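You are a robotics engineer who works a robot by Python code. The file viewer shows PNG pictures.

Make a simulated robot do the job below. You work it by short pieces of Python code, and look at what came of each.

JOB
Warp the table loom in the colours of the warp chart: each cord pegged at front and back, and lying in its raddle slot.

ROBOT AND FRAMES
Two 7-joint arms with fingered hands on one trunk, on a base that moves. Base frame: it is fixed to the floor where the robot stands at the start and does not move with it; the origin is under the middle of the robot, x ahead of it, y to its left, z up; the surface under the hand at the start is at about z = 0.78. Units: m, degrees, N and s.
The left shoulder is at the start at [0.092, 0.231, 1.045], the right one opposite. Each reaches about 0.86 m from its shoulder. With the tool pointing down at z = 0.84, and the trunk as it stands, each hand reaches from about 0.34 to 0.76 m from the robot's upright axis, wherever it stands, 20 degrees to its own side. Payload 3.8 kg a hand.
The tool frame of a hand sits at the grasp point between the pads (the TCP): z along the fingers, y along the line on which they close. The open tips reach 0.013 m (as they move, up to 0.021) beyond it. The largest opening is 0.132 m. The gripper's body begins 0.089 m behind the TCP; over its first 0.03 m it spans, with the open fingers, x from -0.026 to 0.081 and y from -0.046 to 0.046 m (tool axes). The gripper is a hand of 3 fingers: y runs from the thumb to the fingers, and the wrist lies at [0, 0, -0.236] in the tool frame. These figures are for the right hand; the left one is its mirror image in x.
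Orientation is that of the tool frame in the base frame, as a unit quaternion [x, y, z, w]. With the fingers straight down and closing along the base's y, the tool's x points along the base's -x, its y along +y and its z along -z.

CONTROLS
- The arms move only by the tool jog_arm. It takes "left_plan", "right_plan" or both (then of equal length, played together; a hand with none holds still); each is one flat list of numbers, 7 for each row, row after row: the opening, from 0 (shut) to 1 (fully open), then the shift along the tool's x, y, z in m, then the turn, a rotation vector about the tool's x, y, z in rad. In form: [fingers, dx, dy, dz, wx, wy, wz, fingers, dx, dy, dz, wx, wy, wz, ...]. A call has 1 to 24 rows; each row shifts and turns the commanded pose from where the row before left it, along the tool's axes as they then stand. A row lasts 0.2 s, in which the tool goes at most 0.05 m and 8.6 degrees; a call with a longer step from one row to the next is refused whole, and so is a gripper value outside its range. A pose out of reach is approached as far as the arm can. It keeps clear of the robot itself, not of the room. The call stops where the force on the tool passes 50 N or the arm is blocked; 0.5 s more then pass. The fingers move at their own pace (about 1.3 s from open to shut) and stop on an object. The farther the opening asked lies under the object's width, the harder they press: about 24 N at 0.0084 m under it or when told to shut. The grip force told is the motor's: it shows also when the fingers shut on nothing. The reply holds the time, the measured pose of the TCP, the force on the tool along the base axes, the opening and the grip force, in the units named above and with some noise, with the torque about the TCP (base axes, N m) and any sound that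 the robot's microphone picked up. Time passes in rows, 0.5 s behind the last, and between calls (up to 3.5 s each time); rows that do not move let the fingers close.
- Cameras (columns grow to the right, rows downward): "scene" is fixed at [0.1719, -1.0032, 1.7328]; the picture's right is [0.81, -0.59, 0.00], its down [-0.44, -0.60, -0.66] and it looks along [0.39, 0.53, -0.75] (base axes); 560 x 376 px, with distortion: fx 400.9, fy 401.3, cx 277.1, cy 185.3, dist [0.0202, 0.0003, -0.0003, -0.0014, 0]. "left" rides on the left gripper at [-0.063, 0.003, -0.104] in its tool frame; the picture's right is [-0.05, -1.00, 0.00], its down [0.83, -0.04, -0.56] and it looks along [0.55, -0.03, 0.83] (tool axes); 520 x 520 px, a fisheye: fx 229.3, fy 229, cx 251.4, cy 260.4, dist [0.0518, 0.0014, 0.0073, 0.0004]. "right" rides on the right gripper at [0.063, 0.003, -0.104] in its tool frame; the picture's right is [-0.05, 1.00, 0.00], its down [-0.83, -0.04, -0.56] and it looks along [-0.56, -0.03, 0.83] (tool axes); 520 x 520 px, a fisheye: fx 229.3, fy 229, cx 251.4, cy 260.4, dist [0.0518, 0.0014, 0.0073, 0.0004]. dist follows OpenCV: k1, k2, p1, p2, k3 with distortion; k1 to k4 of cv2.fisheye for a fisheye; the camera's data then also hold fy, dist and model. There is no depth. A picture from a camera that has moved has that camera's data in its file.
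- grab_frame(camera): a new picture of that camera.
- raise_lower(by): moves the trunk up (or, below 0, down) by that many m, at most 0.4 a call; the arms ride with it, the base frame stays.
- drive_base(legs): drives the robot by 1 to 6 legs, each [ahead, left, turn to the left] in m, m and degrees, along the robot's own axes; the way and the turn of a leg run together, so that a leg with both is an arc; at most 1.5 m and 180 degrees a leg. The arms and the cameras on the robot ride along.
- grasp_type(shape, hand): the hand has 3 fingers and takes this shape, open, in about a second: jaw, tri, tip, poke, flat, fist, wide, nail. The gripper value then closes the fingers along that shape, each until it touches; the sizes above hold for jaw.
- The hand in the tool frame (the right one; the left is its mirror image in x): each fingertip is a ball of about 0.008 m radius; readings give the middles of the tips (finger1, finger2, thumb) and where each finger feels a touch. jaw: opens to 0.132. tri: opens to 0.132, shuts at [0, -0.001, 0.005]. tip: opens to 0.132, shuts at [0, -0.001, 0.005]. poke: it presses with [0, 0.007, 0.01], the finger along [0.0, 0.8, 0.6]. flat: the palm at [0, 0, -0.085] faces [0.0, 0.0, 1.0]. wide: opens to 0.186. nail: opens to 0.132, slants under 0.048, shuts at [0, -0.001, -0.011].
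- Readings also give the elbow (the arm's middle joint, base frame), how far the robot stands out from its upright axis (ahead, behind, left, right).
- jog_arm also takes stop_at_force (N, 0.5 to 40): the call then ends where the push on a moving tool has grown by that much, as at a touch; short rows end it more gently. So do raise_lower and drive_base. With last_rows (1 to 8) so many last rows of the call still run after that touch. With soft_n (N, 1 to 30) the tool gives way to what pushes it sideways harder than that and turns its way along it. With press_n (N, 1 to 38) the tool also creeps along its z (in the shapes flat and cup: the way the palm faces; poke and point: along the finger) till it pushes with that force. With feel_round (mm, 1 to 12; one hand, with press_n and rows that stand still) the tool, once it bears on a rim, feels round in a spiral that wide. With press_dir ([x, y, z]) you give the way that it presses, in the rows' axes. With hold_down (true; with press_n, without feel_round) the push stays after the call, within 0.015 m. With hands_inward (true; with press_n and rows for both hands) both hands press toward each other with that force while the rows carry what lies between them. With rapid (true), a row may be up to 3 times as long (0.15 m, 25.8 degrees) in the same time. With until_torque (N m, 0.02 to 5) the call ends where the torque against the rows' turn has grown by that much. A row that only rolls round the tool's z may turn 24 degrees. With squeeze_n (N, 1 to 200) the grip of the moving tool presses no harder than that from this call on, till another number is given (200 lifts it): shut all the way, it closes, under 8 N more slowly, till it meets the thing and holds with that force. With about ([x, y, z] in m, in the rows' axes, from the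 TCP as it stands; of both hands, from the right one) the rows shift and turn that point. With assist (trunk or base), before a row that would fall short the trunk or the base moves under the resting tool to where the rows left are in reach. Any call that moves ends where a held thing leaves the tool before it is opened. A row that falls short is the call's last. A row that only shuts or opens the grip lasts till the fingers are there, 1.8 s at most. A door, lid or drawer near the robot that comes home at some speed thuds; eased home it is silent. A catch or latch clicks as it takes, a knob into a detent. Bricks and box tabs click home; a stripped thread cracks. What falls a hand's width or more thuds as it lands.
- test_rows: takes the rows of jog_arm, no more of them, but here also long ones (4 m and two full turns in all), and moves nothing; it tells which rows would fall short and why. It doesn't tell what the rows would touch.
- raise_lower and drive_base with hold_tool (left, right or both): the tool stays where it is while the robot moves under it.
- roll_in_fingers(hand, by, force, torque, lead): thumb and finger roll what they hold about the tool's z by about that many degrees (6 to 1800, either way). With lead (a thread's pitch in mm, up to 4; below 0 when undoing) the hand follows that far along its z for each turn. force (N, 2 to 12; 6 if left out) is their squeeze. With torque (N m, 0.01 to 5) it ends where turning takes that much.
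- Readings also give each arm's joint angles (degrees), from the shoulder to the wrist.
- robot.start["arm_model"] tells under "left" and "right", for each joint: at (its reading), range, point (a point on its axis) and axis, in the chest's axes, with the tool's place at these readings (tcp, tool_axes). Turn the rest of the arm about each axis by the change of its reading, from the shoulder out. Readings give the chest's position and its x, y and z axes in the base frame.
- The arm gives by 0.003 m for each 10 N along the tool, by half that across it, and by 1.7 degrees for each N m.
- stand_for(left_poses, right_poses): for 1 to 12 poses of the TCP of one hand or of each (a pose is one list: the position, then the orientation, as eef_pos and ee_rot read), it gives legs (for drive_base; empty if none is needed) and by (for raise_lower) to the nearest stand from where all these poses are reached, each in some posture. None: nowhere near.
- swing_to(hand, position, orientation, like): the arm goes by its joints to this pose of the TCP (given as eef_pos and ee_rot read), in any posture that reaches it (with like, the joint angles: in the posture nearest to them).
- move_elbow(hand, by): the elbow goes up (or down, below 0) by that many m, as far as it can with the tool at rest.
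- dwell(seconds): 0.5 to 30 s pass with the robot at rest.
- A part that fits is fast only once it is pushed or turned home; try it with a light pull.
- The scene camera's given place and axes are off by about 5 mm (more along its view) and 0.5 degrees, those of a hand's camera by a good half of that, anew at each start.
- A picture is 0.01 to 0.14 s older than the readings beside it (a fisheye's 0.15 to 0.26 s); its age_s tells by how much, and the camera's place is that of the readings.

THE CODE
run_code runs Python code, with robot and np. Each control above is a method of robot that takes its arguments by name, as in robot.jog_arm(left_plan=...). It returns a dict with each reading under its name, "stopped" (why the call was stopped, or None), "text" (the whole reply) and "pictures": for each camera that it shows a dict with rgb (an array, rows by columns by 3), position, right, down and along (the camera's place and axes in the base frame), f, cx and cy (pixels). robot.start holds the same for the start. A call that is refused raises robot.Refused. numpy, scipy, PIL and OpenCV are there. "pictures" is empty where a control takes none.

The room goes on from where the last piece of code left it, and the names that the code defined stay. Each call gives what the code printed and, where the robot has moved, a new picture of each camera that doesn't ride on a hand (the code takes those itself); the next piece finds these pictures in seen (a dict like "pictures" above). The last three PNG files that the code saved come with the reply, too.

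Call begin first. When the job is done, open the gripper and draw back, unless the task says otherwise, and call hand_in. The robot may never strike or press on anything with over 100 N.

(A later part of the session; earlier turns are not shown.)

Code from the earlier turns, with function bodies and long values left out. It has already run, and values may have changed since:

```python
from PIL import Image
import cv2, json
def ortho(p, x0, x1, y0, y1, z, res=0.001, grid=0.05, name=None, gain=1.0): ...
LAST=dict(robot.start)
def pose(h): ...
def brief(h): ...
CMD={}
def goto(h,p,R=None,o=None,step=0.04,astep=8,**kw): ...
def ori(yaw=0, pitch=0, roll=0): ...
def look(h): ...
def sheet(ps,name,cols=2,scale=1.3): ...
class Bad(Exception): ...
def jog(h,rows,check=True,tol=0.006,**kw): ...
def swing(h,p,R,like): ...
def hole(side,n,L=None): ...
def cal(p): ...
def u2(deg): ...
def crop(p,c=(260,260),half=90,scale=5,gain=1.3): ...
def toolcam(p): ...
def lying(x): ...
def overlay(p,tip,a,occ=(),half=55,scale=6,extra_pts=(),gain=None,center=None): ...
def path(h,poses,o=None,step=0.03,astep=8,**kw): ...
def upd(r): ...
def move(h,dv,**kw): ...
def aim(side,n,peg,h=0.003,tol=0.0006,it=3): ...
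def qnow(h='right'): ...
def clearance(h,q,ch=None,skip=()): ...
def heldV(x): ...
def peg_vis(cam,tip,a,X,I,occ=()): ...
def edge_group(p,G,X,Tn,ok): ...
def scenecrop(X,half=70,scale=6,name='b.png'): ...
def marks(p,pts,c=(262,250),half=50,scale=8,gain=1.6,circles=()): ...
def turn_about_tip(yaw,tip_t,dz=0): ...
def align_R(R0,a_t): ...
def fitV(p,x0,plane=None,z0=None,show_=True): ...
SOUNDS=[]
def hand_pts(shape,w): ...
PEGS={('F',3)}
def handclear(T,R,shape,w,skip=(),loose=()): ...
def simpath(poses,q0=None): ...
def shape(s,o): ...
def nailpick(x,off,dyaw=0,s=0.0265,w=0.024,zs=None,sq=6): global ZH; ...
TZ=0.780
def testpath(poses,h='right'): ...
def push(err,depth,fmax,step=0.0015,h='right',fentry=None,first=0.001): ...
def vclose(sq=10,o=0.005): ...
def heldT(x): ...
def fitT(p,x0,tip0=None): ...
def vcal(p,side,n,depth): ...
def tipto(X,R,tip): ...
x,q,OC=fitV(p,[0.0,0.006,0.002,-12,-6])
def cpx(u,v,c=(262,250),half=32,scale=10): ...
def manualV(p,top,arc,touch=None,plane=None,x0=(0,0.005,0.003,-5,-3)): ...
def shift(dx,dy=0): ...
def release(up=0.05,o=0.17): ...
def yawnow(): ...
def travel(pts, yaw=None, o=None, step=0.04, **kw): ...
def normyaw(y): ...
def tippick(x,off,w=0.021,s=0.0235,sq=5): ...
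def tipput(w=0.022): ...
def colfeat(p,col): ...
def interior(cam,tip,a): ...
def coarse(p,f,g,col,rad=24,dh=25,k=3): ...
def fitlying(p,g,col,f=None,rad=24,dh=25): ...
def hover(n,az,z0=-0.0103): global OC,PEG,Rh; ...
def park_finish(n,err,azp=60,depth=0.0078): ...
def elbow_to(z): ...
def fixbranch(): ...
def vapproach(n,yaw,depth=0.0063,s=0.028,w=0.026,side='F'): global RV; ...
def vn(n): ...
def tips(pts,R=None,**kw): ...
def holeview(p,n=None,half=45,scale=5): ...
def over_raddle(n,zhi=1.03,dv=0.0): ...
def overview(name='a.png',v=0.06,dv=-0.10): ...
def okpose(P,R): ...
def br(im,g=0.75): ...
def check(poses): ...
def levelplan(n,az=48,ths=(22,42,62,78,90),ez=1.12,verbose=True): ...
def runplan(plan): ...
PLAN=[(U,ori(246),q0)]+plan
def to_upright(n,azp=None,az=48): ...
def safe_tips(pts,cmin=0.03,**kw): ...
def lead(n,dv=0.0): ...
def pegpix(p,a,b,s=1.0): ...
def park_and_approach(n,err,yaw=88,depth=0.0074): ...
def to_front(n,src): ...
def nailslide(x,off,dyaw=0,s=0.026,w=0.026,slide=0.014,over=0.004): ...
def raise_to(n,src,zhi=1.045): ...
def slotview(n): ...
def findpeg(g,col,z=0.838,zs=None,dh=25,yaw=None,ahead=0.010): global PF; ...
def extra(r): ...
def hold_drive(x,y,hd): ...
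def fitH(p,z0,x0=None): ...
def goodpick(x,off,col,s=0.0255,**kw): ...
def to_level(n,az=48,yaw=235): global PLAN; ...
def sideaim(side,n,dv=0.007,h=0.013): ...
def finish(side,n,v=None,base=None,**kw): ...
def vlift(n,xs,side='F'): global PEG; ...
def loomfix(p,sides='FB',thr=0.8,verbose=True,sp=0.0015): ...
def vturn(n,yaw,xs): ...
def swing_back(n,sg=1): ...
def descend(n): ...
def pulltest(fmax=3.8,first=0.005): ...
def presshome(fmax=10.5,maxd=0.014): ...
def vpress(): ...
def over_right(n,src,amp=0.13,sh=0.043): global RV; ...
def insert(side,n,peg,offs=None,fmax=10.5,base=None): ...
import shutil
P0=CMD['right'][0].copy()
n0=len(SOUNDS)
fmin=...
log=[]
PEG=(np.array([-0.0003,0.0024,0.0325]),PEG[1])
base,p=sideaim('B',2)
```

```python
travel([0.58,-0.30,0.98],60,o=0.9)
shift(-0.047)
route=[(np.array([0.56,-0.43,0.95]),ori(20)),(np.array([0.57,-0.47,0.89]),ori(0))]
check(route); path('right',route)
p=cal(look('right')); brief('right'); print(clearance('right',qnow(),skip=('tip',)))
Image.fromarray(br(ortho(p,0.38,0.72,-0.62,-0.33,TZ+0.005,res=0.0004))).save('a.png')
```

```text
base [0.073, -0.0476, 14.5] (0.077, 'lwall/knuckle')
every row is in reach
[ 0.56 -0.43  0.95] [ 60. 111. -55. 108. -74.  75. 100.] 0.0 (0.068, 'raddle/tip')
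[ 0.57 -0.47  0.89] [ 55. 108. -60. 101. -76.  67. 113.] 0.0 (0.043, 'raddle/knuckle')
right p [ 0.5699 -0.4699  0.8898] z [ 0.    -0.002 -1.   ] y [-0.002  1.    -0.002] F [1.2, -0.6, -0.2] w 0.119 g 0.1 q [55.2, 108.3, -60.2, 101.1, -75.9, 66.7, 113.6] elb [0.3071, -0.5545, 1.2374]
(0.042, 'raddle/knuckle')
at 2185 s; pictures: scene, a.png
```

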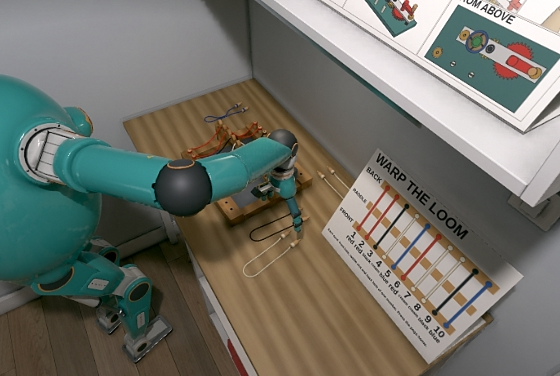

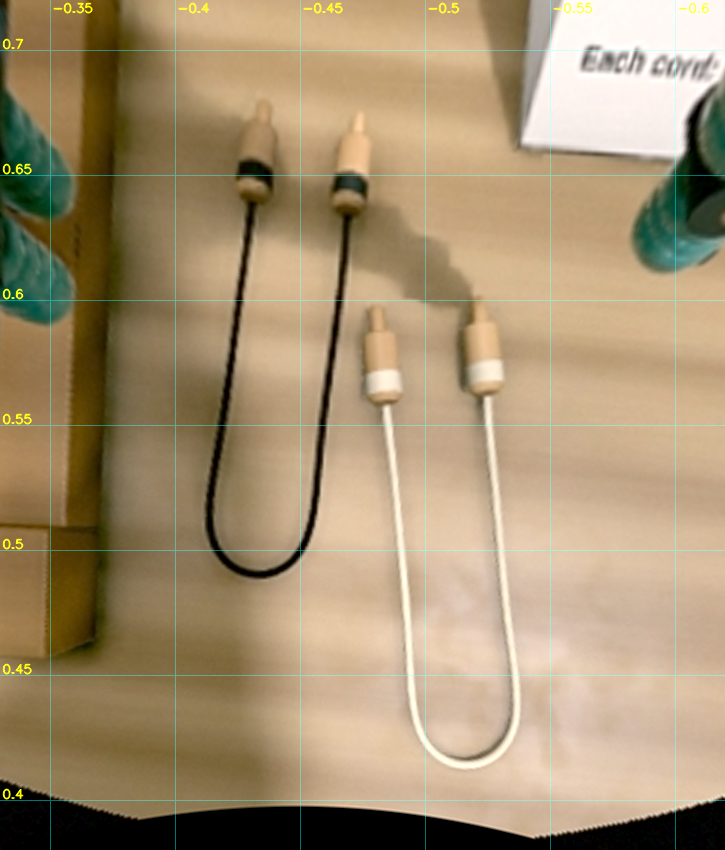

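```python
shape('tip',0.16)
x,off,im=findpeg([0.582,-0.523,5],'cream',dh=12)
tip,a=lying(x); T=tip-0.0235*a; T[2]=TZ+0.013; print(handclear(T,ori(x[2]),'tip',0.020,loose=[([0.578,-0.483],5)]),clearance('right',qnow(),skip=('tip',)))
tippick(x,off,w=0.020)
P=CMD['right'][0]; travel([0.565,-0.565,P[2]],350-360,step=0.012); tipput()
shape('nail',0.18)
x,off,im=findpeg([0.568,-0.566,-10],'cream',z=0.825,dh=20,ahead=0.005)
tip,a=lying(x); T=tip-0.026*a; T[2]=TZ-0.002; print(handclear(T,ori(x[2]),'nail',0.024,loose=[([0.578,-0.483],5)])); brief('right')
Image.fromarray(im).save('a.png')
HP=[(np.array([0.54,-0.555,0.87]),ori(60)),(np.array([0.51,-0.545,0.93]),ori(130)),(np.array([0.48,-0.535,1.0]),ori(195)),(np.array([0.46,-0.53,1.08]),ori(195,30)),(np.array([0.44,-0.51,1.14]),ori(195,50))]
LP=[(np.array([0.44,-0.46,1.125]),ori(205,42)),(np.array([0.445,-0.39,1.09]),ori(215,25)),(np.array([0.45,-0.31,1.03]),ori(225,8)),(np.array([0.445,-0.26,0.93]),ori(235))]
check(HP+LP)
```

```text
peg [ 0.5792 -0.5214  4.9201] score 1.22 1.60
(1.5, 'loose0') (0.078, 'raddle/knuckle')
touch at 0.7943
[[0.0127, 0.0132, 0.0051], [-0.0117, 0.0135, 0.0053], [0.0001, -0.0138, 0.0039]] [[0.0126, 0.006, 0.0052], [-0.0115, 0.0057, 0.0062], [0.0001, -0.0068, 0.0049]] 5.0
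peg [  0.5677  -0.5646 -11.5933] score 1.42 1.77
(22.2, 'loose0')
right p [ 0.5722 -0.568   0.8242] z [ 0.002 -0.    -1.   ] y [0.177 0.984 0.   ] F [0.8, 0.4, 0.2] w 0.024 g 0.0 q [44.5, 104.1, -62.8, 82.8, -69.0, 58.4, 103.6] elb [0.311, -0.5566, 1.2097]
every row is in reach
[ 0.54  -0.555  0.87 ] [ 43. 114. -62.  95. -65.  57.  36.] 0.0 (0.077, 'table/tip')
[ 0.51  -0.545  0.93 ] [ 49. 125. -64. 103. -61.  60. -35.] 0.0 (0.111, 'shelf/fore')
[ 0.48  -0.535  1.   ] [  60.  134.  -66.  108.  -59.   69. -100.] 0.0001 (0.083, 'shelf/fore')
[ 0.46 -0.53  1.08] [ 100.  147.  -85.  121.  -62.   64. -105.] 0.0736 (0.076, 'shelf/fore')
[ 0.44 -0.51  1.14] [152. 147. -85. 131. -78.  92. -95.] 0.146 (0.058, 'shelf/fore')
[ 0.44  -0.46   1.125] [156. 147. -90. 131. -75.  99. -94.] 0.0884 (0.053, 'shelf/fore')
[ 0.445 -0.39   1.09 ] [151. 146. -99. 135. -73.  99. -87.] 0.0 (0.06, 'shelf/fore')
[ 0.45 -0.31  1.03] [ 147.  122. -116.  139.  -75.   89.  -76.] 0.0 (0.084, 'shelf/fore')
[ 0.445 -0.26   0.93 ] [ 138.   99. -131.  141.  -86.   66.  -70.] 0.0 (0.074, 'shelf/upper')
at 2207 s; pictures: scene, a.png
```

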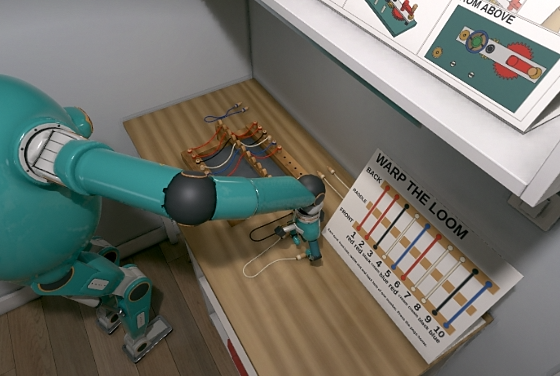

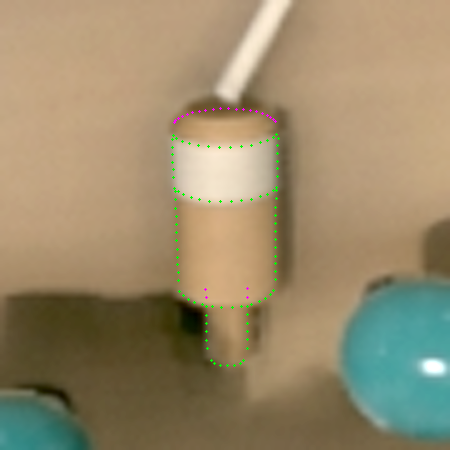

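```python
def tippick_h(x,off,w=0.019,s=0.0235,sq=5,z=0.7975,dy=0.0):
    tip,a=lying(x); R=ori(x[2]); T=tip-s*a+R.apply([0,0.0006+dy,0])+off
    goto('right',[T[0],T[1],TZ+0.035],R,o=w/0.132,step=0.02)
    r=goto('right',[T[0],T[1],z],R,step=0.003,stop_at_force=1.8); print('z %.4f'%pose('right')[0][2],r['stopped'])
    if pose('right')[0][2]>z+0.003: raise Bad('early touch')
    jog('right',[[0.01,0,0,0,0,0,0]]*4,squeeze_n=sq); print(LAST['right_fingertips'],LAST.get('right_touch'),LAST['right_grip_force'])
move('right',[-0.01,0.02,0.04]); shape('tip',0.16)
x,off,im=findpeg([0.578,-0.483,5],'cream',dh=12)
tippick_h(x,off,dy=-0.001)
move('right',[0,-0.008,0.003],step=0.004); print(LAST['right_fingertips'],LAST.get('right_touch'))
P=CMD['right'][0]; path('right',[(np.array([0.52,-0.497,P[2]]),ori(-10)),(np.array([0.455,-0.49,P[2]]),ori(-33))],step=0.012); print(LAST['right_fingertips'],LAST.get('right_touch')); brief('right')
tipput()
travel([0.52,-0.50,0.89],0,o=0.9)
p=cal(look('right'))
Image.fromarray(br(ortho(p,0.34,0.68,-0.62,-0.36,TZ+0.005,res=0.0004))).save('a.png')
```

```text
peg [ 0.5751 -0.4818  3.4121] score 1.24 1.58
z 0.7979 None
[[0.0127, 0.0099, 0.0058], [-0.0125, 0.0104, 0.0048], [-0.0003, -0.0125, 0.0041]] [[0.0105, 0.0045, 0.0085], [-0.0106, 0.0058, 0.0078], [0.0005, -0.0063, 0.0073]] 5.1
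[[0.0126, 0.0072, 0.0046], [-0.0116, 0.0075, 0.0038], [-0.0002, -0.0076, 0.003]] [[0.0087, 0.0037, 0.012], [-0.0111, 0.0046, 0.0112], [0.0001, -0.0042, 0.0085]]
[[0.012, 0.0053, 0.0042], [-0.0116, 0.0075, 0.0038], [0.0, -0.0057, 0.0014]] [None, [-0.0086, 0.0048, 0.0116], [0.0002, -0.0024, 0.0089]]
right p [ 0.4547 -0.4903  0.8029] z [ 0.006  0.    -1.   ] y [0.55  0.835 0.004] F [0.2, -0.3, 2.8] w 0.0018 g 5.3 q [33.1, 117.5, -65.0, 117.6, -82.1, 37.8, 151.7] elb [0.2749, -0.5514, 1.274]
at 2228 s; pictures: scene, a.png
```

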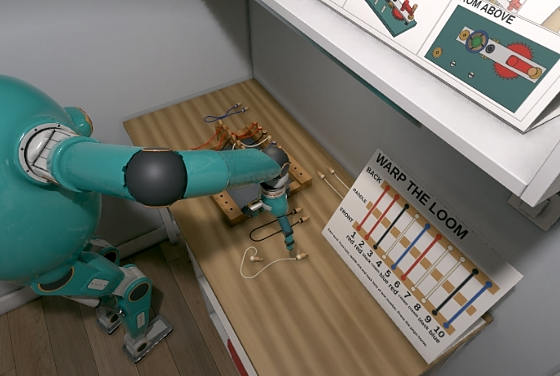

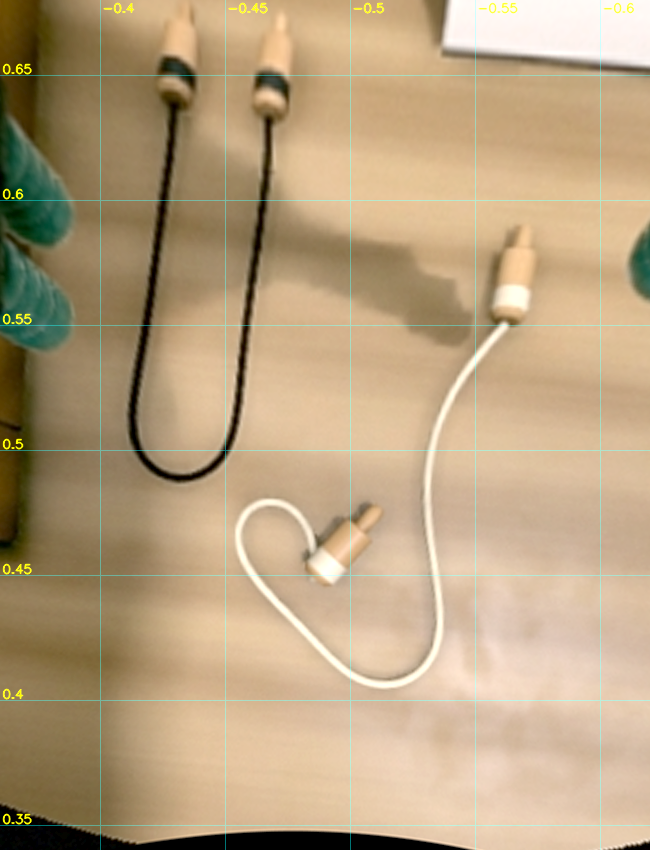

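```python
shape('nail',0.18); elbow_to(1.19)
x,off,im=findpeg([0.5677,-0.5646,-11.6],'cream',z=0.825,dh=12,ahead=0.005)
ims0=goodpick(x,off,'cream')
travel([[0.52,-0.54,0.89],[0.44,-0.44,0.91],[0.44,-0.28,0.90]],235,step=0.03); brief('right')
to_level(7)
err,ims=hover(7,48); sheet(ims0+ims,'a.png',cols=2,scale=1.1); print(LAST['right_width'])
```

```text
peg [  0.5691  -0.5652 -12.6793] score 1.37 1.74
touch at 0.7766 [None, None, [-0.0003, -0.0205, -0.0027]]
[[0.012, 0.0115, -0.0108], [-0.0113, 0.0119, -0.0106], [-0.0003, -0.0147, -0.0125]] [[0.01, 0.0071, -0.0096], [-0.0109, 0.0085, -0.0087], [0.0005, -0.0084, -0.0099]] 6.0
[[0.012, 0.0115, -0.0108], [-0.0113, 0.0119, -0.0106], [0.0002, -0.0147, -0.0115]] [[0.0102, 0.0055, -0.0106], [-0.0113, 0.0061, -0.0103], [0.0007, -0.0079, -0.0109]] 5.6 0.0107
in hand [  0.3  -0.5 -10.3] [-0.7 -0.6] score 1.50
right p [ 0.4394 -0.2812  0.897 ] z [-0.003 -0.004 -1.   ] y [ 0.818 -0.575 -0.   ] F [0.3, -0.3, -0.2] w 0.0106 g 5.5 q [105.7, 104.0, -103.6, 142.5, -91.8, 67.8, -71.6] elb [0.3317, -0.5369, 1.2465]
right p [ 0.4901 -0.245   0.8827] z [ 0.669  0.743 -0.001] y [ 0.743 -0.669  0.001] F [-0.2, -0.3, 0.6] w 0.0098 g 5.7 q [-4.5, 89.8, -42.8, 123.9, -110.0, -51.5, -108.3] elb [0.2491, -0.5849, 1.1198]
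in hand [  0.7  -1.4 -10.4] [-0.7 -1.4] score 1.34
clear (-2.9, 'fbeam')
tip-hole mm [-2.6  2.5  4.5] axis [ 0.    -0.007 -1.   ] ['F8']
tip-hole mm [1.5 0.6 3. ] axis [ 0.002 -0.006 -1.   ] ['F7', 'F8']
tip-hole mm [-0.6 -1.6  2.8] axis [ 0.001 -0.007 -1.   ] ['F8']
0.0098
at 2268 s; pictures: scene, a.png
```

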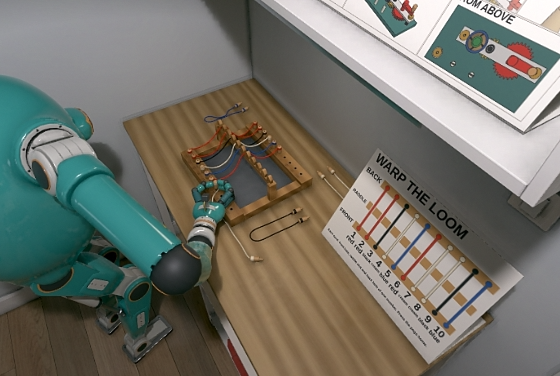

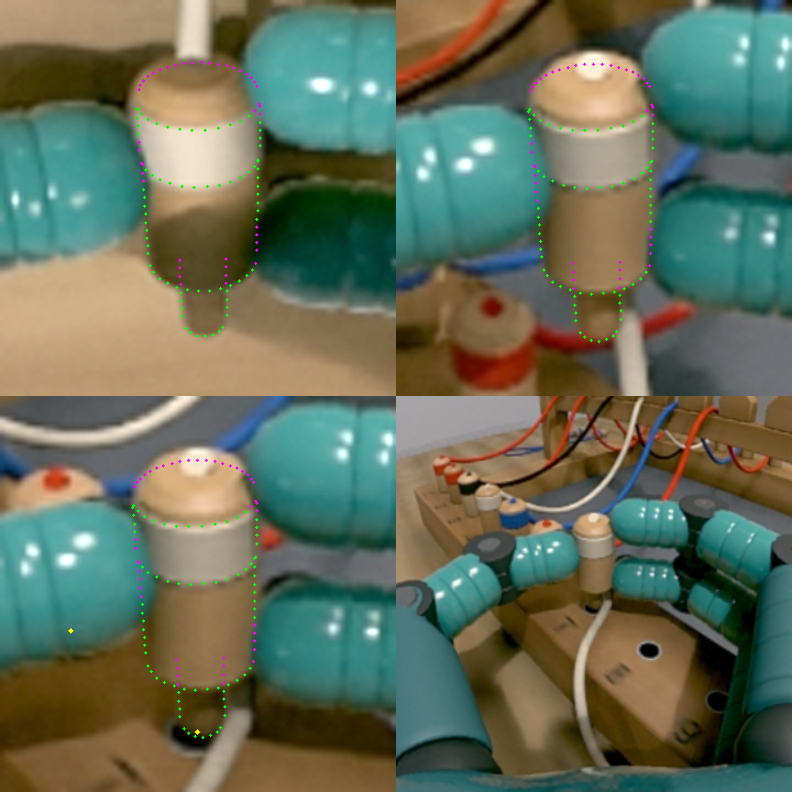

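```python
d=u2(-75)*0.022
move('right',[0,0,0.001]); move('right',d,step=0.008,stop_at_force=2.5); move('right',-d+[0,0.001,0.001],step=0.008)
err,p=aim('F',7,PEG)
sheet([overlay(toolcam(p),*PEG,OC,half=45,scale=4,extra_pts=p['holes_t']),cv2.resize(crop(p,(255,290),135,1,1.2),(360,360))],'a.png',scale=1.4); print(LAST['right_width'])
```

```text
tip-hole mm [-0.6  0.2  5. ] axis [ 0.007  0.001 -1.   ] ['F7', 'F8']
tip-hole mm [0.9 0.4 3.1] axis [ 0.006  0.    -1.   ] ['F7', 'F8']
tip-hole mm [-0.4  0.4  2.3] axis [ 0.005 -0.001 -1.   ] ['F8']
0.0098
at 2273 s; pictures: scene, a.png
```

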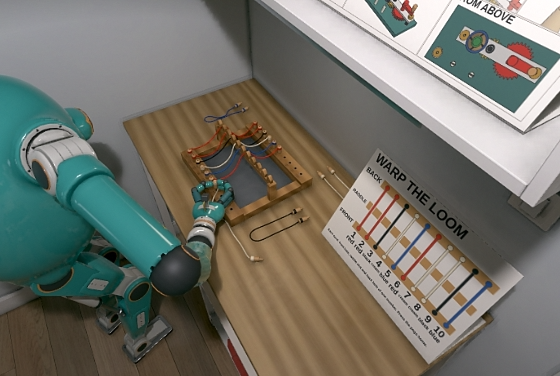

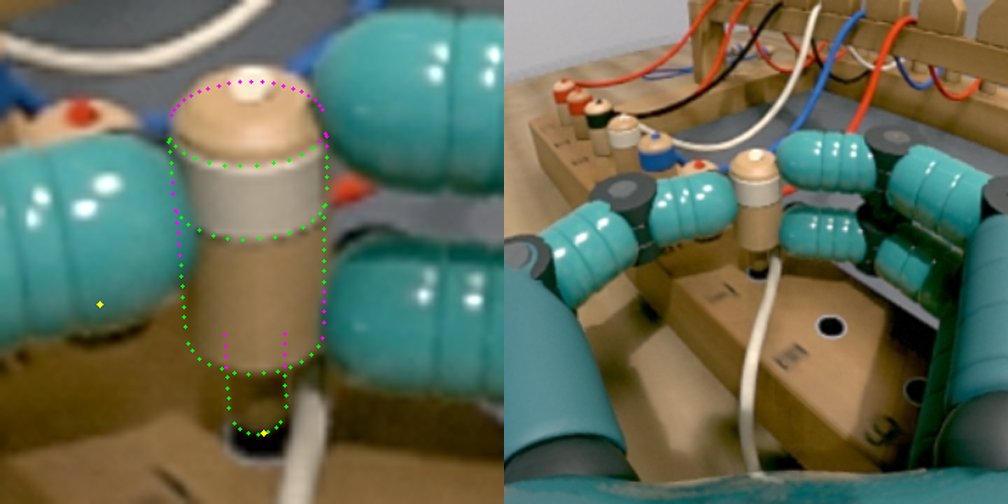

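```python
err[:2]=0
xs=park_and_approach(7,err,yaw=100,depth=0.0068)
```

```text
limit | 1.0:[0.2, -0.3, -0.0] 2.3:[0.1, 0.0, 0.8] 3.6:[0.2, -0.2, 1.3] 4.9:[0.4, -0.2, 2.8] 6.2:[0.5, -0.4, 4.0] 6.8:[0.2, -0.2, 3.7]
right p [ 0.4887 -0.2458  0.8835] z [ 0.005 -0.004 -1.   ] y [ 0.818 -0.575  0.006] F [-0.3, -0.3, 0.1] w 0.021 g 0.0 q [76.1, 91.3, -67.9, 132.1, -92.0, 76.2, -70.1] elb [0.3838, -0.5152, 1.1911]
clear (14.2, 'fbeam') standing: depth 5.2 tilt [ 2.8 -0.8] score 1.48 3
off centre mm [-0.4  0.   0.1]
at 2304 s; pictures: scene, a.png
```

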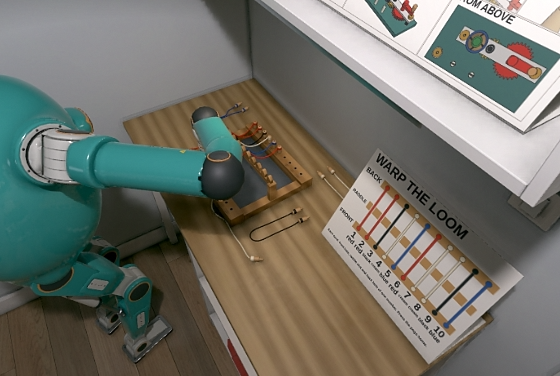

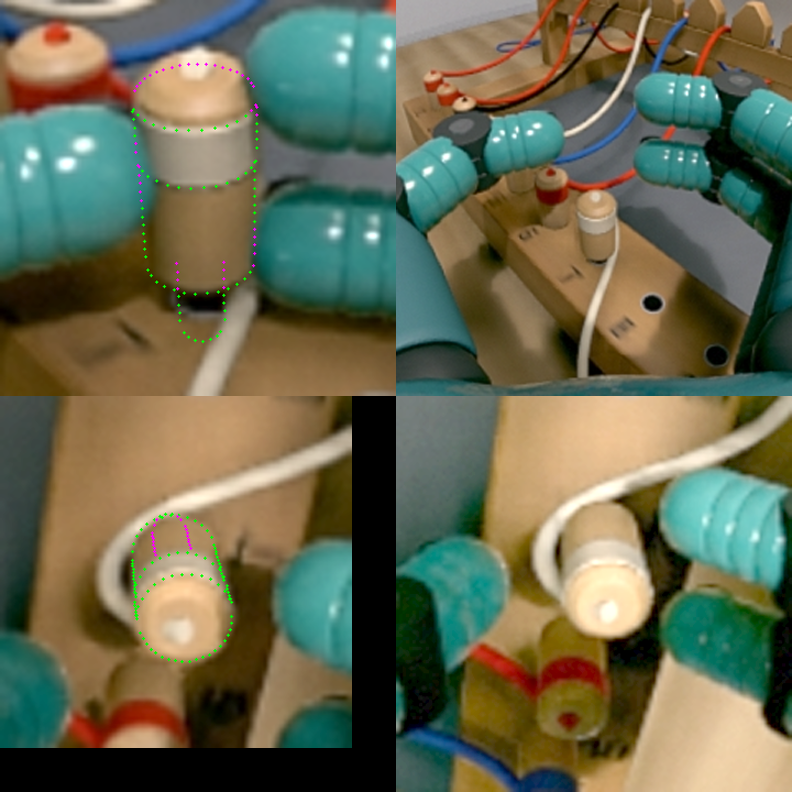

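```python
ims=vpress(); sheet(ims,'b.png',scale=1.0)
shape('nail',0.18)
travel([[0.47,-0.36,0.93],[0.465,-0.49,0.89]],-20)
p=cal(look('right')); brief('right')
Image.fromarray(br(ortho(p,0.36,0.56,-0.58,-0.36,TZ+0.0065,res=0.0004))).save('a.png')
```

```text
[[0.0121, 0.0083, 0.0047], [-0.0123, 0.0104, 0.0052], [-0.0006, -0.0099, 0.0036]] [[0.0061, 0.0069, 0.0047], [-0.0062, 0.0071, 0.0049], [0.0001, -0.0026, 0.004]] 7.1 0.0049 [0.08, -0.65, 0.15]
heard: snap
snap 2:[-0.6, -0.1, 2.5] 4:[0.3, -0.6, 4.0] 6:[-0.3, -1.0, 5.7] 8:[0.6, -0.7, 5.6] 10:[0.4, -1.6, 7.8] 12:[0.4, -2.8, 9.3] 14:[1.0, -1.9, 10.2]
[[0.012, 0.0068, 0.0045], [-0.0125, 0.0098, 0.0043], [0.0006, -0.0087, 0.0029]] 10.3
None
right p [ 0.465  -0.4903  0.8901] z [ 0.002  0.002 -1.   ] y [0.341 0.94  0.002] F [0.0, -0.3, -0.3] w 0.0238 g 0.0 q [63.4, 126.3, -80.2, 119.8, -74.1, 53.8, 131.0] elb [0.2287, -0.5515, 1.2948]
at 2327 s; pictures: scene, b.png, a.png
```

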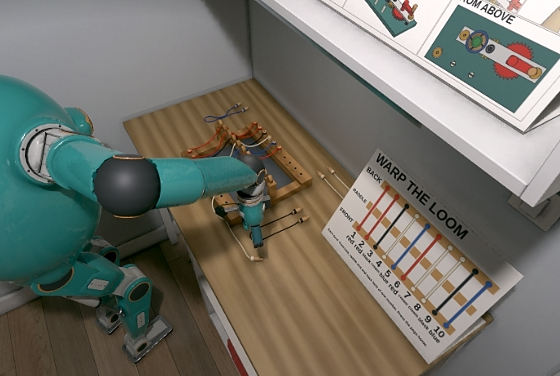

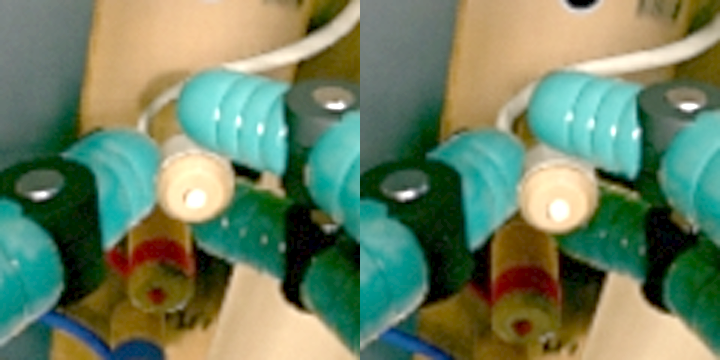

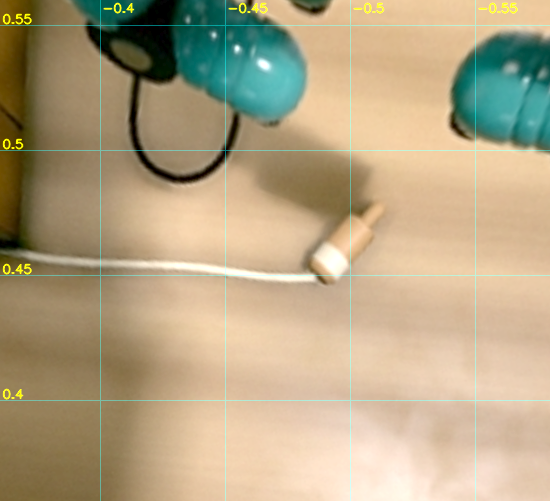

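```python
elbow_to(1.2)
x,off,im=findpeg([0.463,-0.499,-43],'cream',z=0.825,dh=12,yaw=-40); brief('right')
nailslide(x,off,over=0.002)
x,off,im=findpeg(x,'cream',z=0.825,dh=15,yaw=x[2])
ims0=goodpick(x,off,'cream')
travel([[0.45,-0.47,0.88],[0.43,-0.40,0.91],[0.445,-0.32,0.90]],235,step=0.03); brief('right')
to_level(9)
err,ims=hover(9,48); sheet(ims0+ims,'a.png',cols=2,scale=1.1); print(LAST['right_width'])
```

```text
peg [  0.4636  -0.4969 -42.0099] score 1.42 1.80
right p [ 0.4723 -0.5051  0.8241] z [-0.002  0.001 -1.   ] y [ 0.643  0.766 -0.001] F [0.5, 0.2, 0.7] w 0.0238 g 0.0 q [104.9, 120.8, -125.9, 113.3, -86.3, 53.0, 152.3] elb [0.2421, -0.5721, 1.2379]
touch at 0.7765 [[0.0096, 0.0173, -0.0028], None, None]
peg [  0.4624  -0.4981 -41.7935] score 1.30 1.68
touch at 0.7780 [None, [-0.011, 0.017, -0.0029], None]
[[0.0124, 0.0115, -0.0107], [-0.0128, 0.0123, -0.011], [-0.0002, -0.0151, -0.0129]] [[0.0102, 0.0078, -0.0077], [-0.0105, 0.0078, -0.0099], [-0.0001, -0.0093, -0.0108]] 6.4
[[0.0124, 0.0115, -0.0107], [-0.0128, 0.0123, -0.011], [-0.0002, -0.0151, -0.0129]] [[0.0091, 0.0057, -0.0112], [-0.0113, 0.0051, -0.0105], [-0.0002, -0.0076, -0.0114]] 6.5 0.0103
in hand [ -0.1   0.1 -10.3] [-2.7 -0.6] score 1.11
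right p [ 0.4442 -0.3195  0.8978] z [-0.003 -0.006 -1.   ] y [ 0.821 -0.571  0.001] F [0.4, 0.0, 0.2] w 0.0103 g 5.7 q [96.5, 111.1, -95.6, 140.6, -90.2, 67.8, -81.4] elb [0.2992, -0.5519, 1.2475]
[ 36. 122. -47. 140. -96.  30. -80.] [ 0.27  0.25 -0.93] [0.003 0.003 0.008] -0.006 (0.044, 'frame/tip') [ 0.27 -0.54  1.3 ]
[  19.  129.  -53.  137. -108.  -13.  -81.] [ 0.4   0.54 -0.74] [0.007 0.001 0.008] 0.002 (0.05, 'frame/tip') [ 0.27 -0.52  1.33]
[  -6.  121.  -41.  121. -128.  -46.  -79.] [ 0.35  0.81 -0.46] [0.013 0.004 0.008] 0.007 (0.053, 'frame/tip') [ 0.3  -0.54  1.28]
[ -45.   88.    4.  123. -123.  -36.  -88.] [ 0.66  0.73 -0.2 ] [0.01  0.038 0.008] -0.007 (0.037, 'frame/tip') [ 0.18 -0.6   1.17]
[ -28.   84.  -16.  116. -128.  -49.  -89.] [0.67 0.74 0.  ] [0.002 0.003 0.008] -0.0 (0.041, 'frame/knuckle') [ 0.19 -0.6   1.12]
Traceback (most recent call last):
  File "code227", line 7, in <module>
    to_level(9)
    ~~~~~~~~^^^
  File "code184", line 6, in to_level
    if not ok: levelplan(n,az); raise Bad('plan')
                                ^^^^^^^^^^^^^^^^^
Bad: plan
at 2358 s; pictures: scene
```

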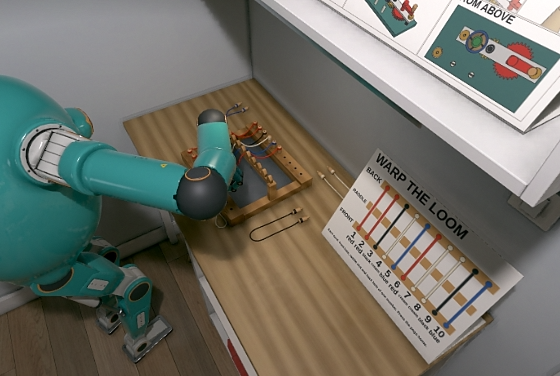

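```python
def to_level(n,az=48,yaw=235):
    global PLAN
    U=hole('F',n)+[0,0,0.062]; travel(U,yaw); elbow_to(1.19); q0=qnow()
    if not(q0[0]>25 and q0[2]<-5 and q0[5]>0): raise Bad('branch %s'%q0)
    for ez in ((1.12,1.15,1.18,1.21) if n<9 else (1.17,1.20,1.15,1.23)):
        plan,ok=levelplan(n,az,ez=ez,verbose=False)
        if ok: break
    if not ok: levelplan(n,az,ez=1.18); raise Bad('plan')
    print('ez',ez,[q.round().tolist() for _,_,q in plan])
    PLAN=[(U,ori(yaw),q0)]+plan
    for P,R,q in plan:
        swing('right',P,R,q)
        if np.abs(qnow()-q).max()>25: raise Bad('posture')
    brief('right')
to_level(9)
err,ims=hover(9,48); sheet(ims0+ims,'a.png',cols=2,scale=1.1); print(LAST['right_width'])
```

```text
ez 1.17 [[52.0, 120.0, -62.0, 139.0, -92.0, 33.0, -85.0], [48.0, 126.0, -78.0, 140.0, -99.0, -3.0, -91.0], [43.0, 120.0, -91.0, 134.0, -104.0, -35.0, -97.0], [44.0, 110.0, -101.0, 127.0, -107.0, -58.0, -102.0], [45.0, 99.0, -107.0, 118.0, -109.0, -74.0, -104.0]]
right p [ 0.4878 -0.3041  0.8822] z [0.669 0.743 0.001] y [ 0.743 -0.669 -0.001] F [-0.2, 0.6, -0.1] w 0.0102 g 3.9 q [39.1, 99.9, -99.8, 118.6, -109.8, -72.7, -103.2] elb [0.307, -0.5679, 1.1721]
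in hand [  0.1  -1.6 -10.2] [-1.5 -0.6] score 1.31
clear (0.7, 'fbeam')
tip-hole mm [-2.1  1.9  4.4] axis [-0.004 -0.003 -1.   ] ['F9', 'F10']
tip-hole mm [0.3 0.6 3.1] axis [-0.004 -0.003 -1.   ] ['F9', 'F10']
tip-hole mm [0.4 0.7 2.7] axis [-0.002 -0.003 -1.   ] ['F9', 'F10']
0.0102
at 2370 s; pictures: scene, a.png
```

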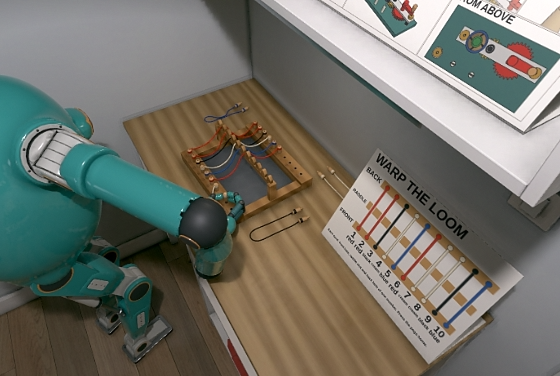

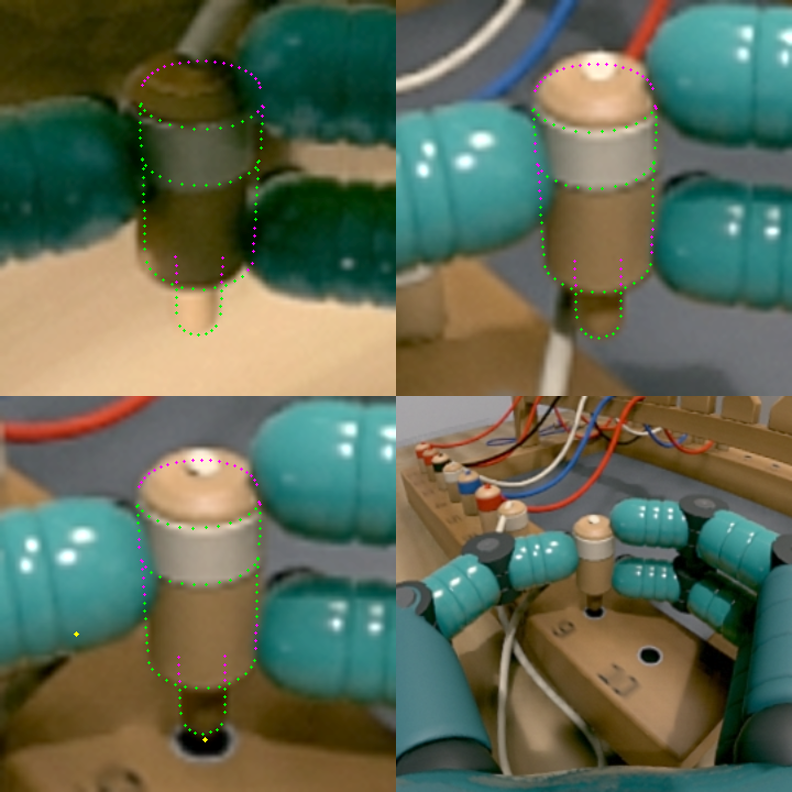

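```python
xs=park_and_approach(9,err,yaw=88,depth=0.0072)
```

```text
limit | 1.0:[0.2, 0.0, -0.1] 2.3:[-0.1, -0.0, 1.5] 3.6:[0.0, 0.0, 1.6] 4.9:[-0.3, 0.2, 2.3] 6.2:[0.4, -0.2, 2.0] 7.2:[-0.4, -0.3, 3.2]
right p [ 0.4876 -0.305   0.8831] z [ 0.    -0.004 -1.   ] y [ 0.818 -0.575  0.003] F [-0.2, -0.5, -0.6] w 0.0211 g 0.1 q [52.6, 100.7, -46.7, 131.5, -89.6, 73.7, -81.3] elb [0.3333, -0.548, 1.2043]
clear (13.8, 'fbeam') standing: depth 5.6 tilt [-1.4  7.2] score 1.42 3
off centre mm [-0.1 -0.5 -0.3]
at 2401 s; pictures: scene, a.png
```

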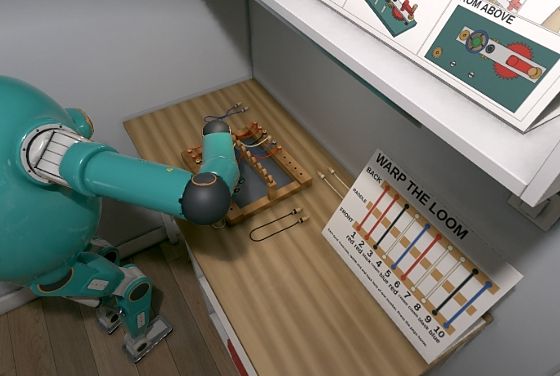

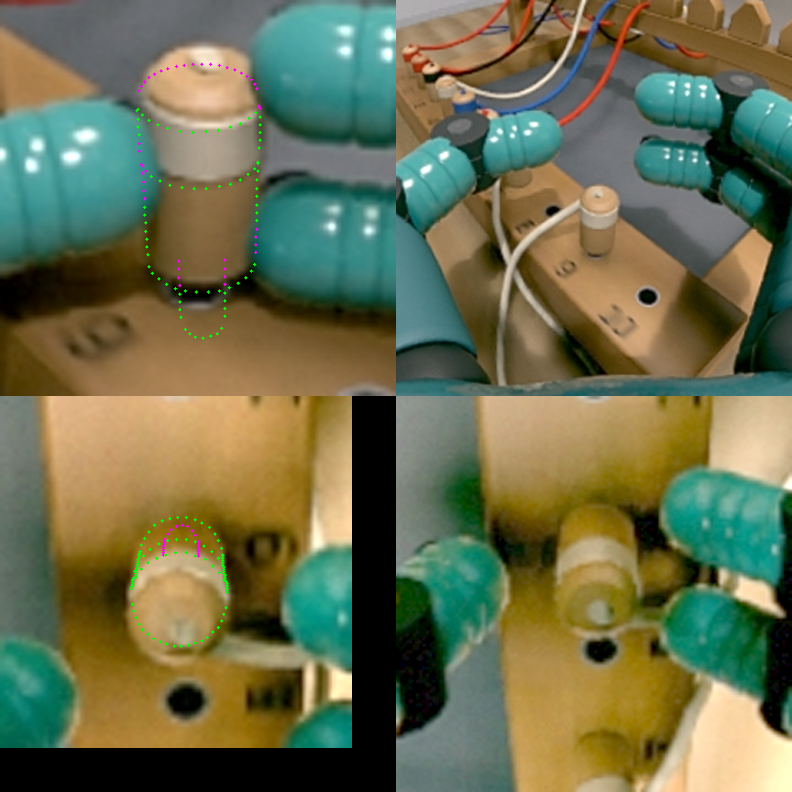

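```python
xs,ims=vturn(9,58,xs); sheet(ims,'a.png',scale=1.3)
```

```text
clear (14.0, 'fbeam') standing: depth 5.8 tilt [-2.5  2.5] score 1.33 2
off centre mm [ 1.2 -0.9  1.1]
at 2408 s; pictures: scene, a.png
```

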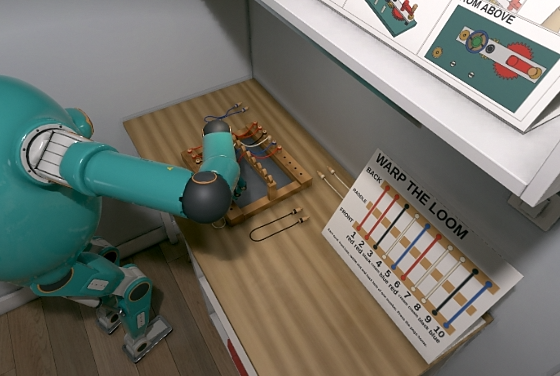

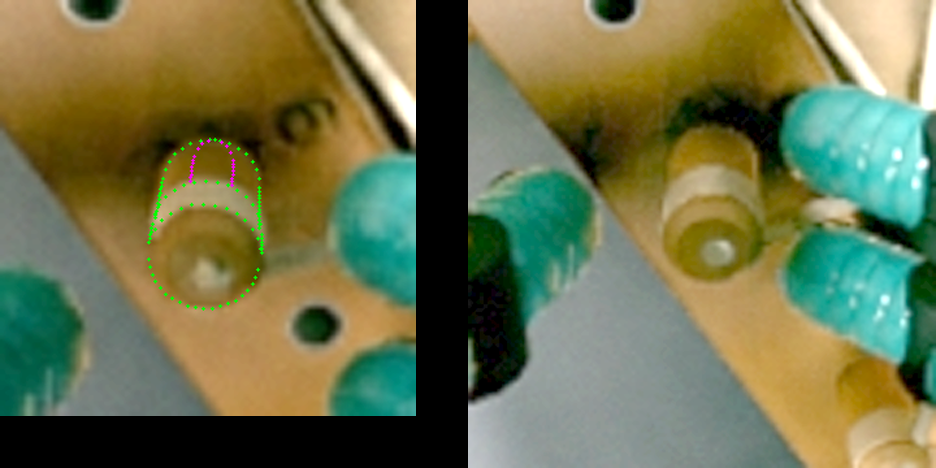

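```python
p2=vlift(9,xs); print(PEG)
Image.fromarray(over_right(7,9,amp=0.12)).save('a.png')
```

```text
[[0.0121, 0.0106, 0.0062], [-0.012, 0.0027, 0.0032], [0.0001, -0.0094, 0.0033]] [[0.0064, 0.0081, 0.0059], [-0.0062, 0.0036, 0.004], [0.0004, -0.0035, 0.0038]] 9.7 0.0 [-0.63, -0.06, 0.0]
Traceback (most recent call last):
  File "code231", line 1, in <module>
    p2=vlift(9,xs); print(PEG)
  File "code187", line 7, in vlift
    sheet([cv2.resize(br(crop(q,(260,250),60,3,1.0)),(360,360)) for q in (p2,p)],'a.png',scale=1.3); raise Bad('lopsided, reopened')
                                                                                                     ^^^^^^^^^^^^^^^^^^^^^^^^^^^^^^^
Bad: lopsided, reopened
at 2413 s; pictures: scene, a.png
```

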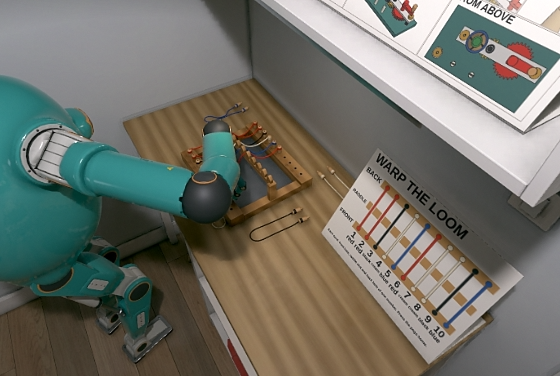

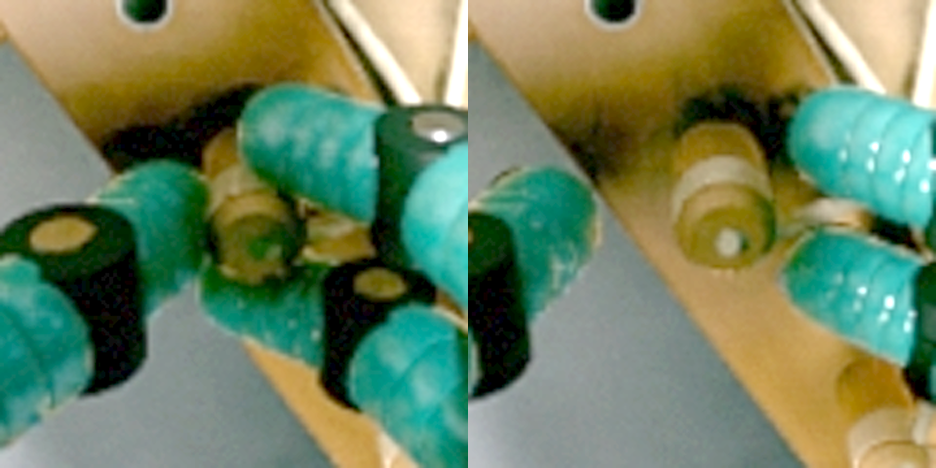

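```python
def vgrip(sq=10,tol=0.0042):
    for k in range(4):
        p2=vclose(sq,0.003); f=np.array(LAST['right_fingertips']); d=f[0,1]-f[1,1]
        if abs(d)<tol and f[:2,1].max()<0.013: return p2
        jog('right',[[0.2,0,0,0,0,0,0]]*3)
        dx=float(np.clip(d*0.13,-0.0012,0.0012)); P,R=CMD['right']
        goto('right',P+R.apply([2*dx,0,-0.003])); goto('right',P+R.apply([dx,0,0]))
    p=look('right'); sheet([cv2.resize(br(crop(q,(260,250),60,3,1.0)),(360,360)) for q in (p2,p)],'a.png',scale=1.3); raise Bad('lopsided, reopened')
def vlift(n,xs,side='F'):
    global PEG
    p2=vgrip()
    tipH=vcal(p2,side,n,xs[2]); PEG=(np.array([0.5*tipH[0],0.0023+0.3*(tipH[1]-0.003),tipH[2]]),np.array([0,0,1.0]))
    move('right',[0,0,0.009],step=0.003); move('right',[0,0,0.03],step=0.012); PEGS.discard((side,n))
    print(LAST['right_fingertips'],LAST.get('right_touch'),LAST['right_grip_force'])
    if not LAST.get('right_touch') or LAST['right_grip_force']<2: raise Bad('lost')
    return p2
P,R=CMD['right']; goto('right',P+R.apply([0.002,0.001,-0.003])); goto('right',P+R.apply([0.0011,0.0006,0]))
p2=vlift(9,xs); print(PEG)
Image.fromarray(over_right(7,9,amp=0.12)).save('a.png')
```

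```text
[[0.0125, 0.0095, 0.0049], [-0.0122, 0.01, 0.0055], [0.0006, -0.0105, 0.004]] [[0.0058, 0.0067, 0.0055], [-0.0056, 0.0065, 0.0057], [-0.0008, -0.0031, 0.0047]] 7.6 0.0024 [0.38, 0.32, -0.08]
tip by hole [-1.8  3.3 31.3] 1
[[0.0125, 0.0095, 0.0049], [-0.0122, 0.01, 0.0055], [0.0006, -0.0105, 0.004]] [[0.0063, 0.0075, 0.0055], [-0.0055, 0.0065, 0.0061], [-0.0002, -0.0035, 0.0045]] 7.8
(array([-0.0009,  0.0024,  0.0313]), array([0., 0., 1.]))
base [0.115, -0.0472, 14.4] (0.073, 'lwall/knuckle')
[[0.0125, 0.0095, 0.0049], [-0.0121, 0.0087, 0.0049], [0.0006, -0.0105, 0.004]] 7.3 [0.18, -0.22, 0.39] (0.107, 'bwall/knuckle')
at 2429 s; pictures: scene, a.png
```

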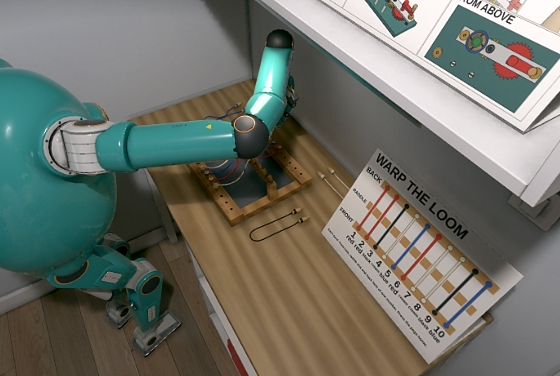

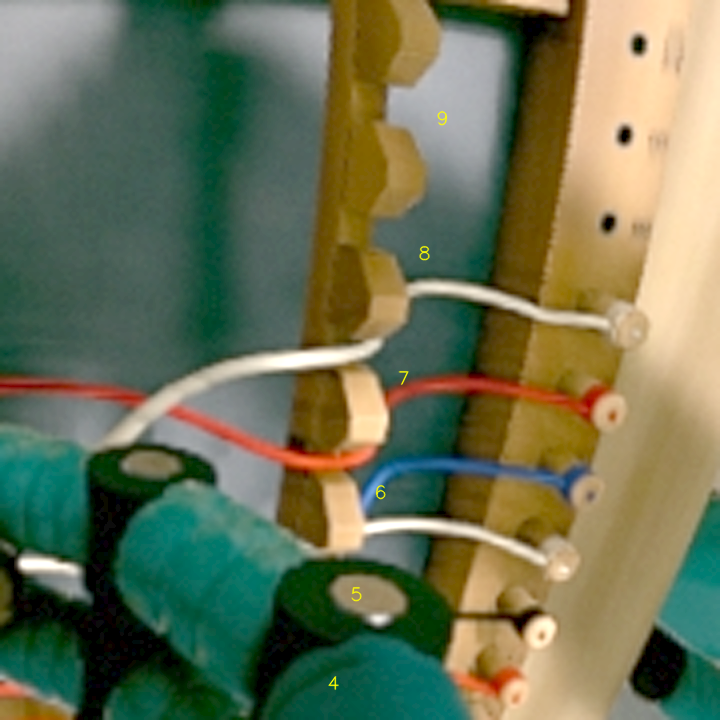

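```python
PEG=(np.array([-0.0003,0.0024,0.0318]),PEG[1])
base=descend(7); shutil.copy('a.png','b.png')
finish('B',7,v=-0.02,base=base,fmax=12)
```

```text
tip-hole mm [-1.4  7.1 14. ] axis [-0.     0.003 -1.   ] ['B7', 'B8', 'B9']
tip-hole mm [-1.4  7.1 14. ] axis [-0.     0.003 -1.   ] ['B7', 'B8', 'B9', 'B10']
[[0.0125, 0.0095, 0.0049], [-0.0121, 0.0087, 0.0049], [0.0006, -0.0105, 0.004]] [[0.0058, 0.0067, 0.0051], [-0.0062, 0.0071, 0.0048], [0.0005, -0.0028, 0.0038]] 7.1 [0.08, 0.0, 0.23]
tip-hole mm [-0.1  0.2  3. ] axis [-0.     0.003 -1.   ] ['B8', 'B9', 'B10']
(0.0 0.0) 0.7:[0.0, 0.2, 0.3] 1.7:[0.3, -0.4, 0.7] 2.7:[0.2, -0.5, 1.3] 3.7:[0.3, -0.2, 1.5] 4.9:[-0.4, -0.6, 2.4] 6.0:[0.6, -0.6, 2.1]
heard: snap
snap 8:[0.0, -0.6, 3.6] 10:[0.5, -0.3, 5.7] 12:[0.2, -1.2, 6.2] 14:[0.8, -0.2, 6.3] 16:[0.6, -0.1, 5.6]
snap [[0.0128, 0.0082, 0.0047], [-0.0121, 0.0087, 0.0049], [-0.0006, -0.0094, 0.0042]] 9.7 ['heard: snap', 'heard: snap', 'heard: snap']
at 2455 s; pictures: scene, b.png, a.png
```

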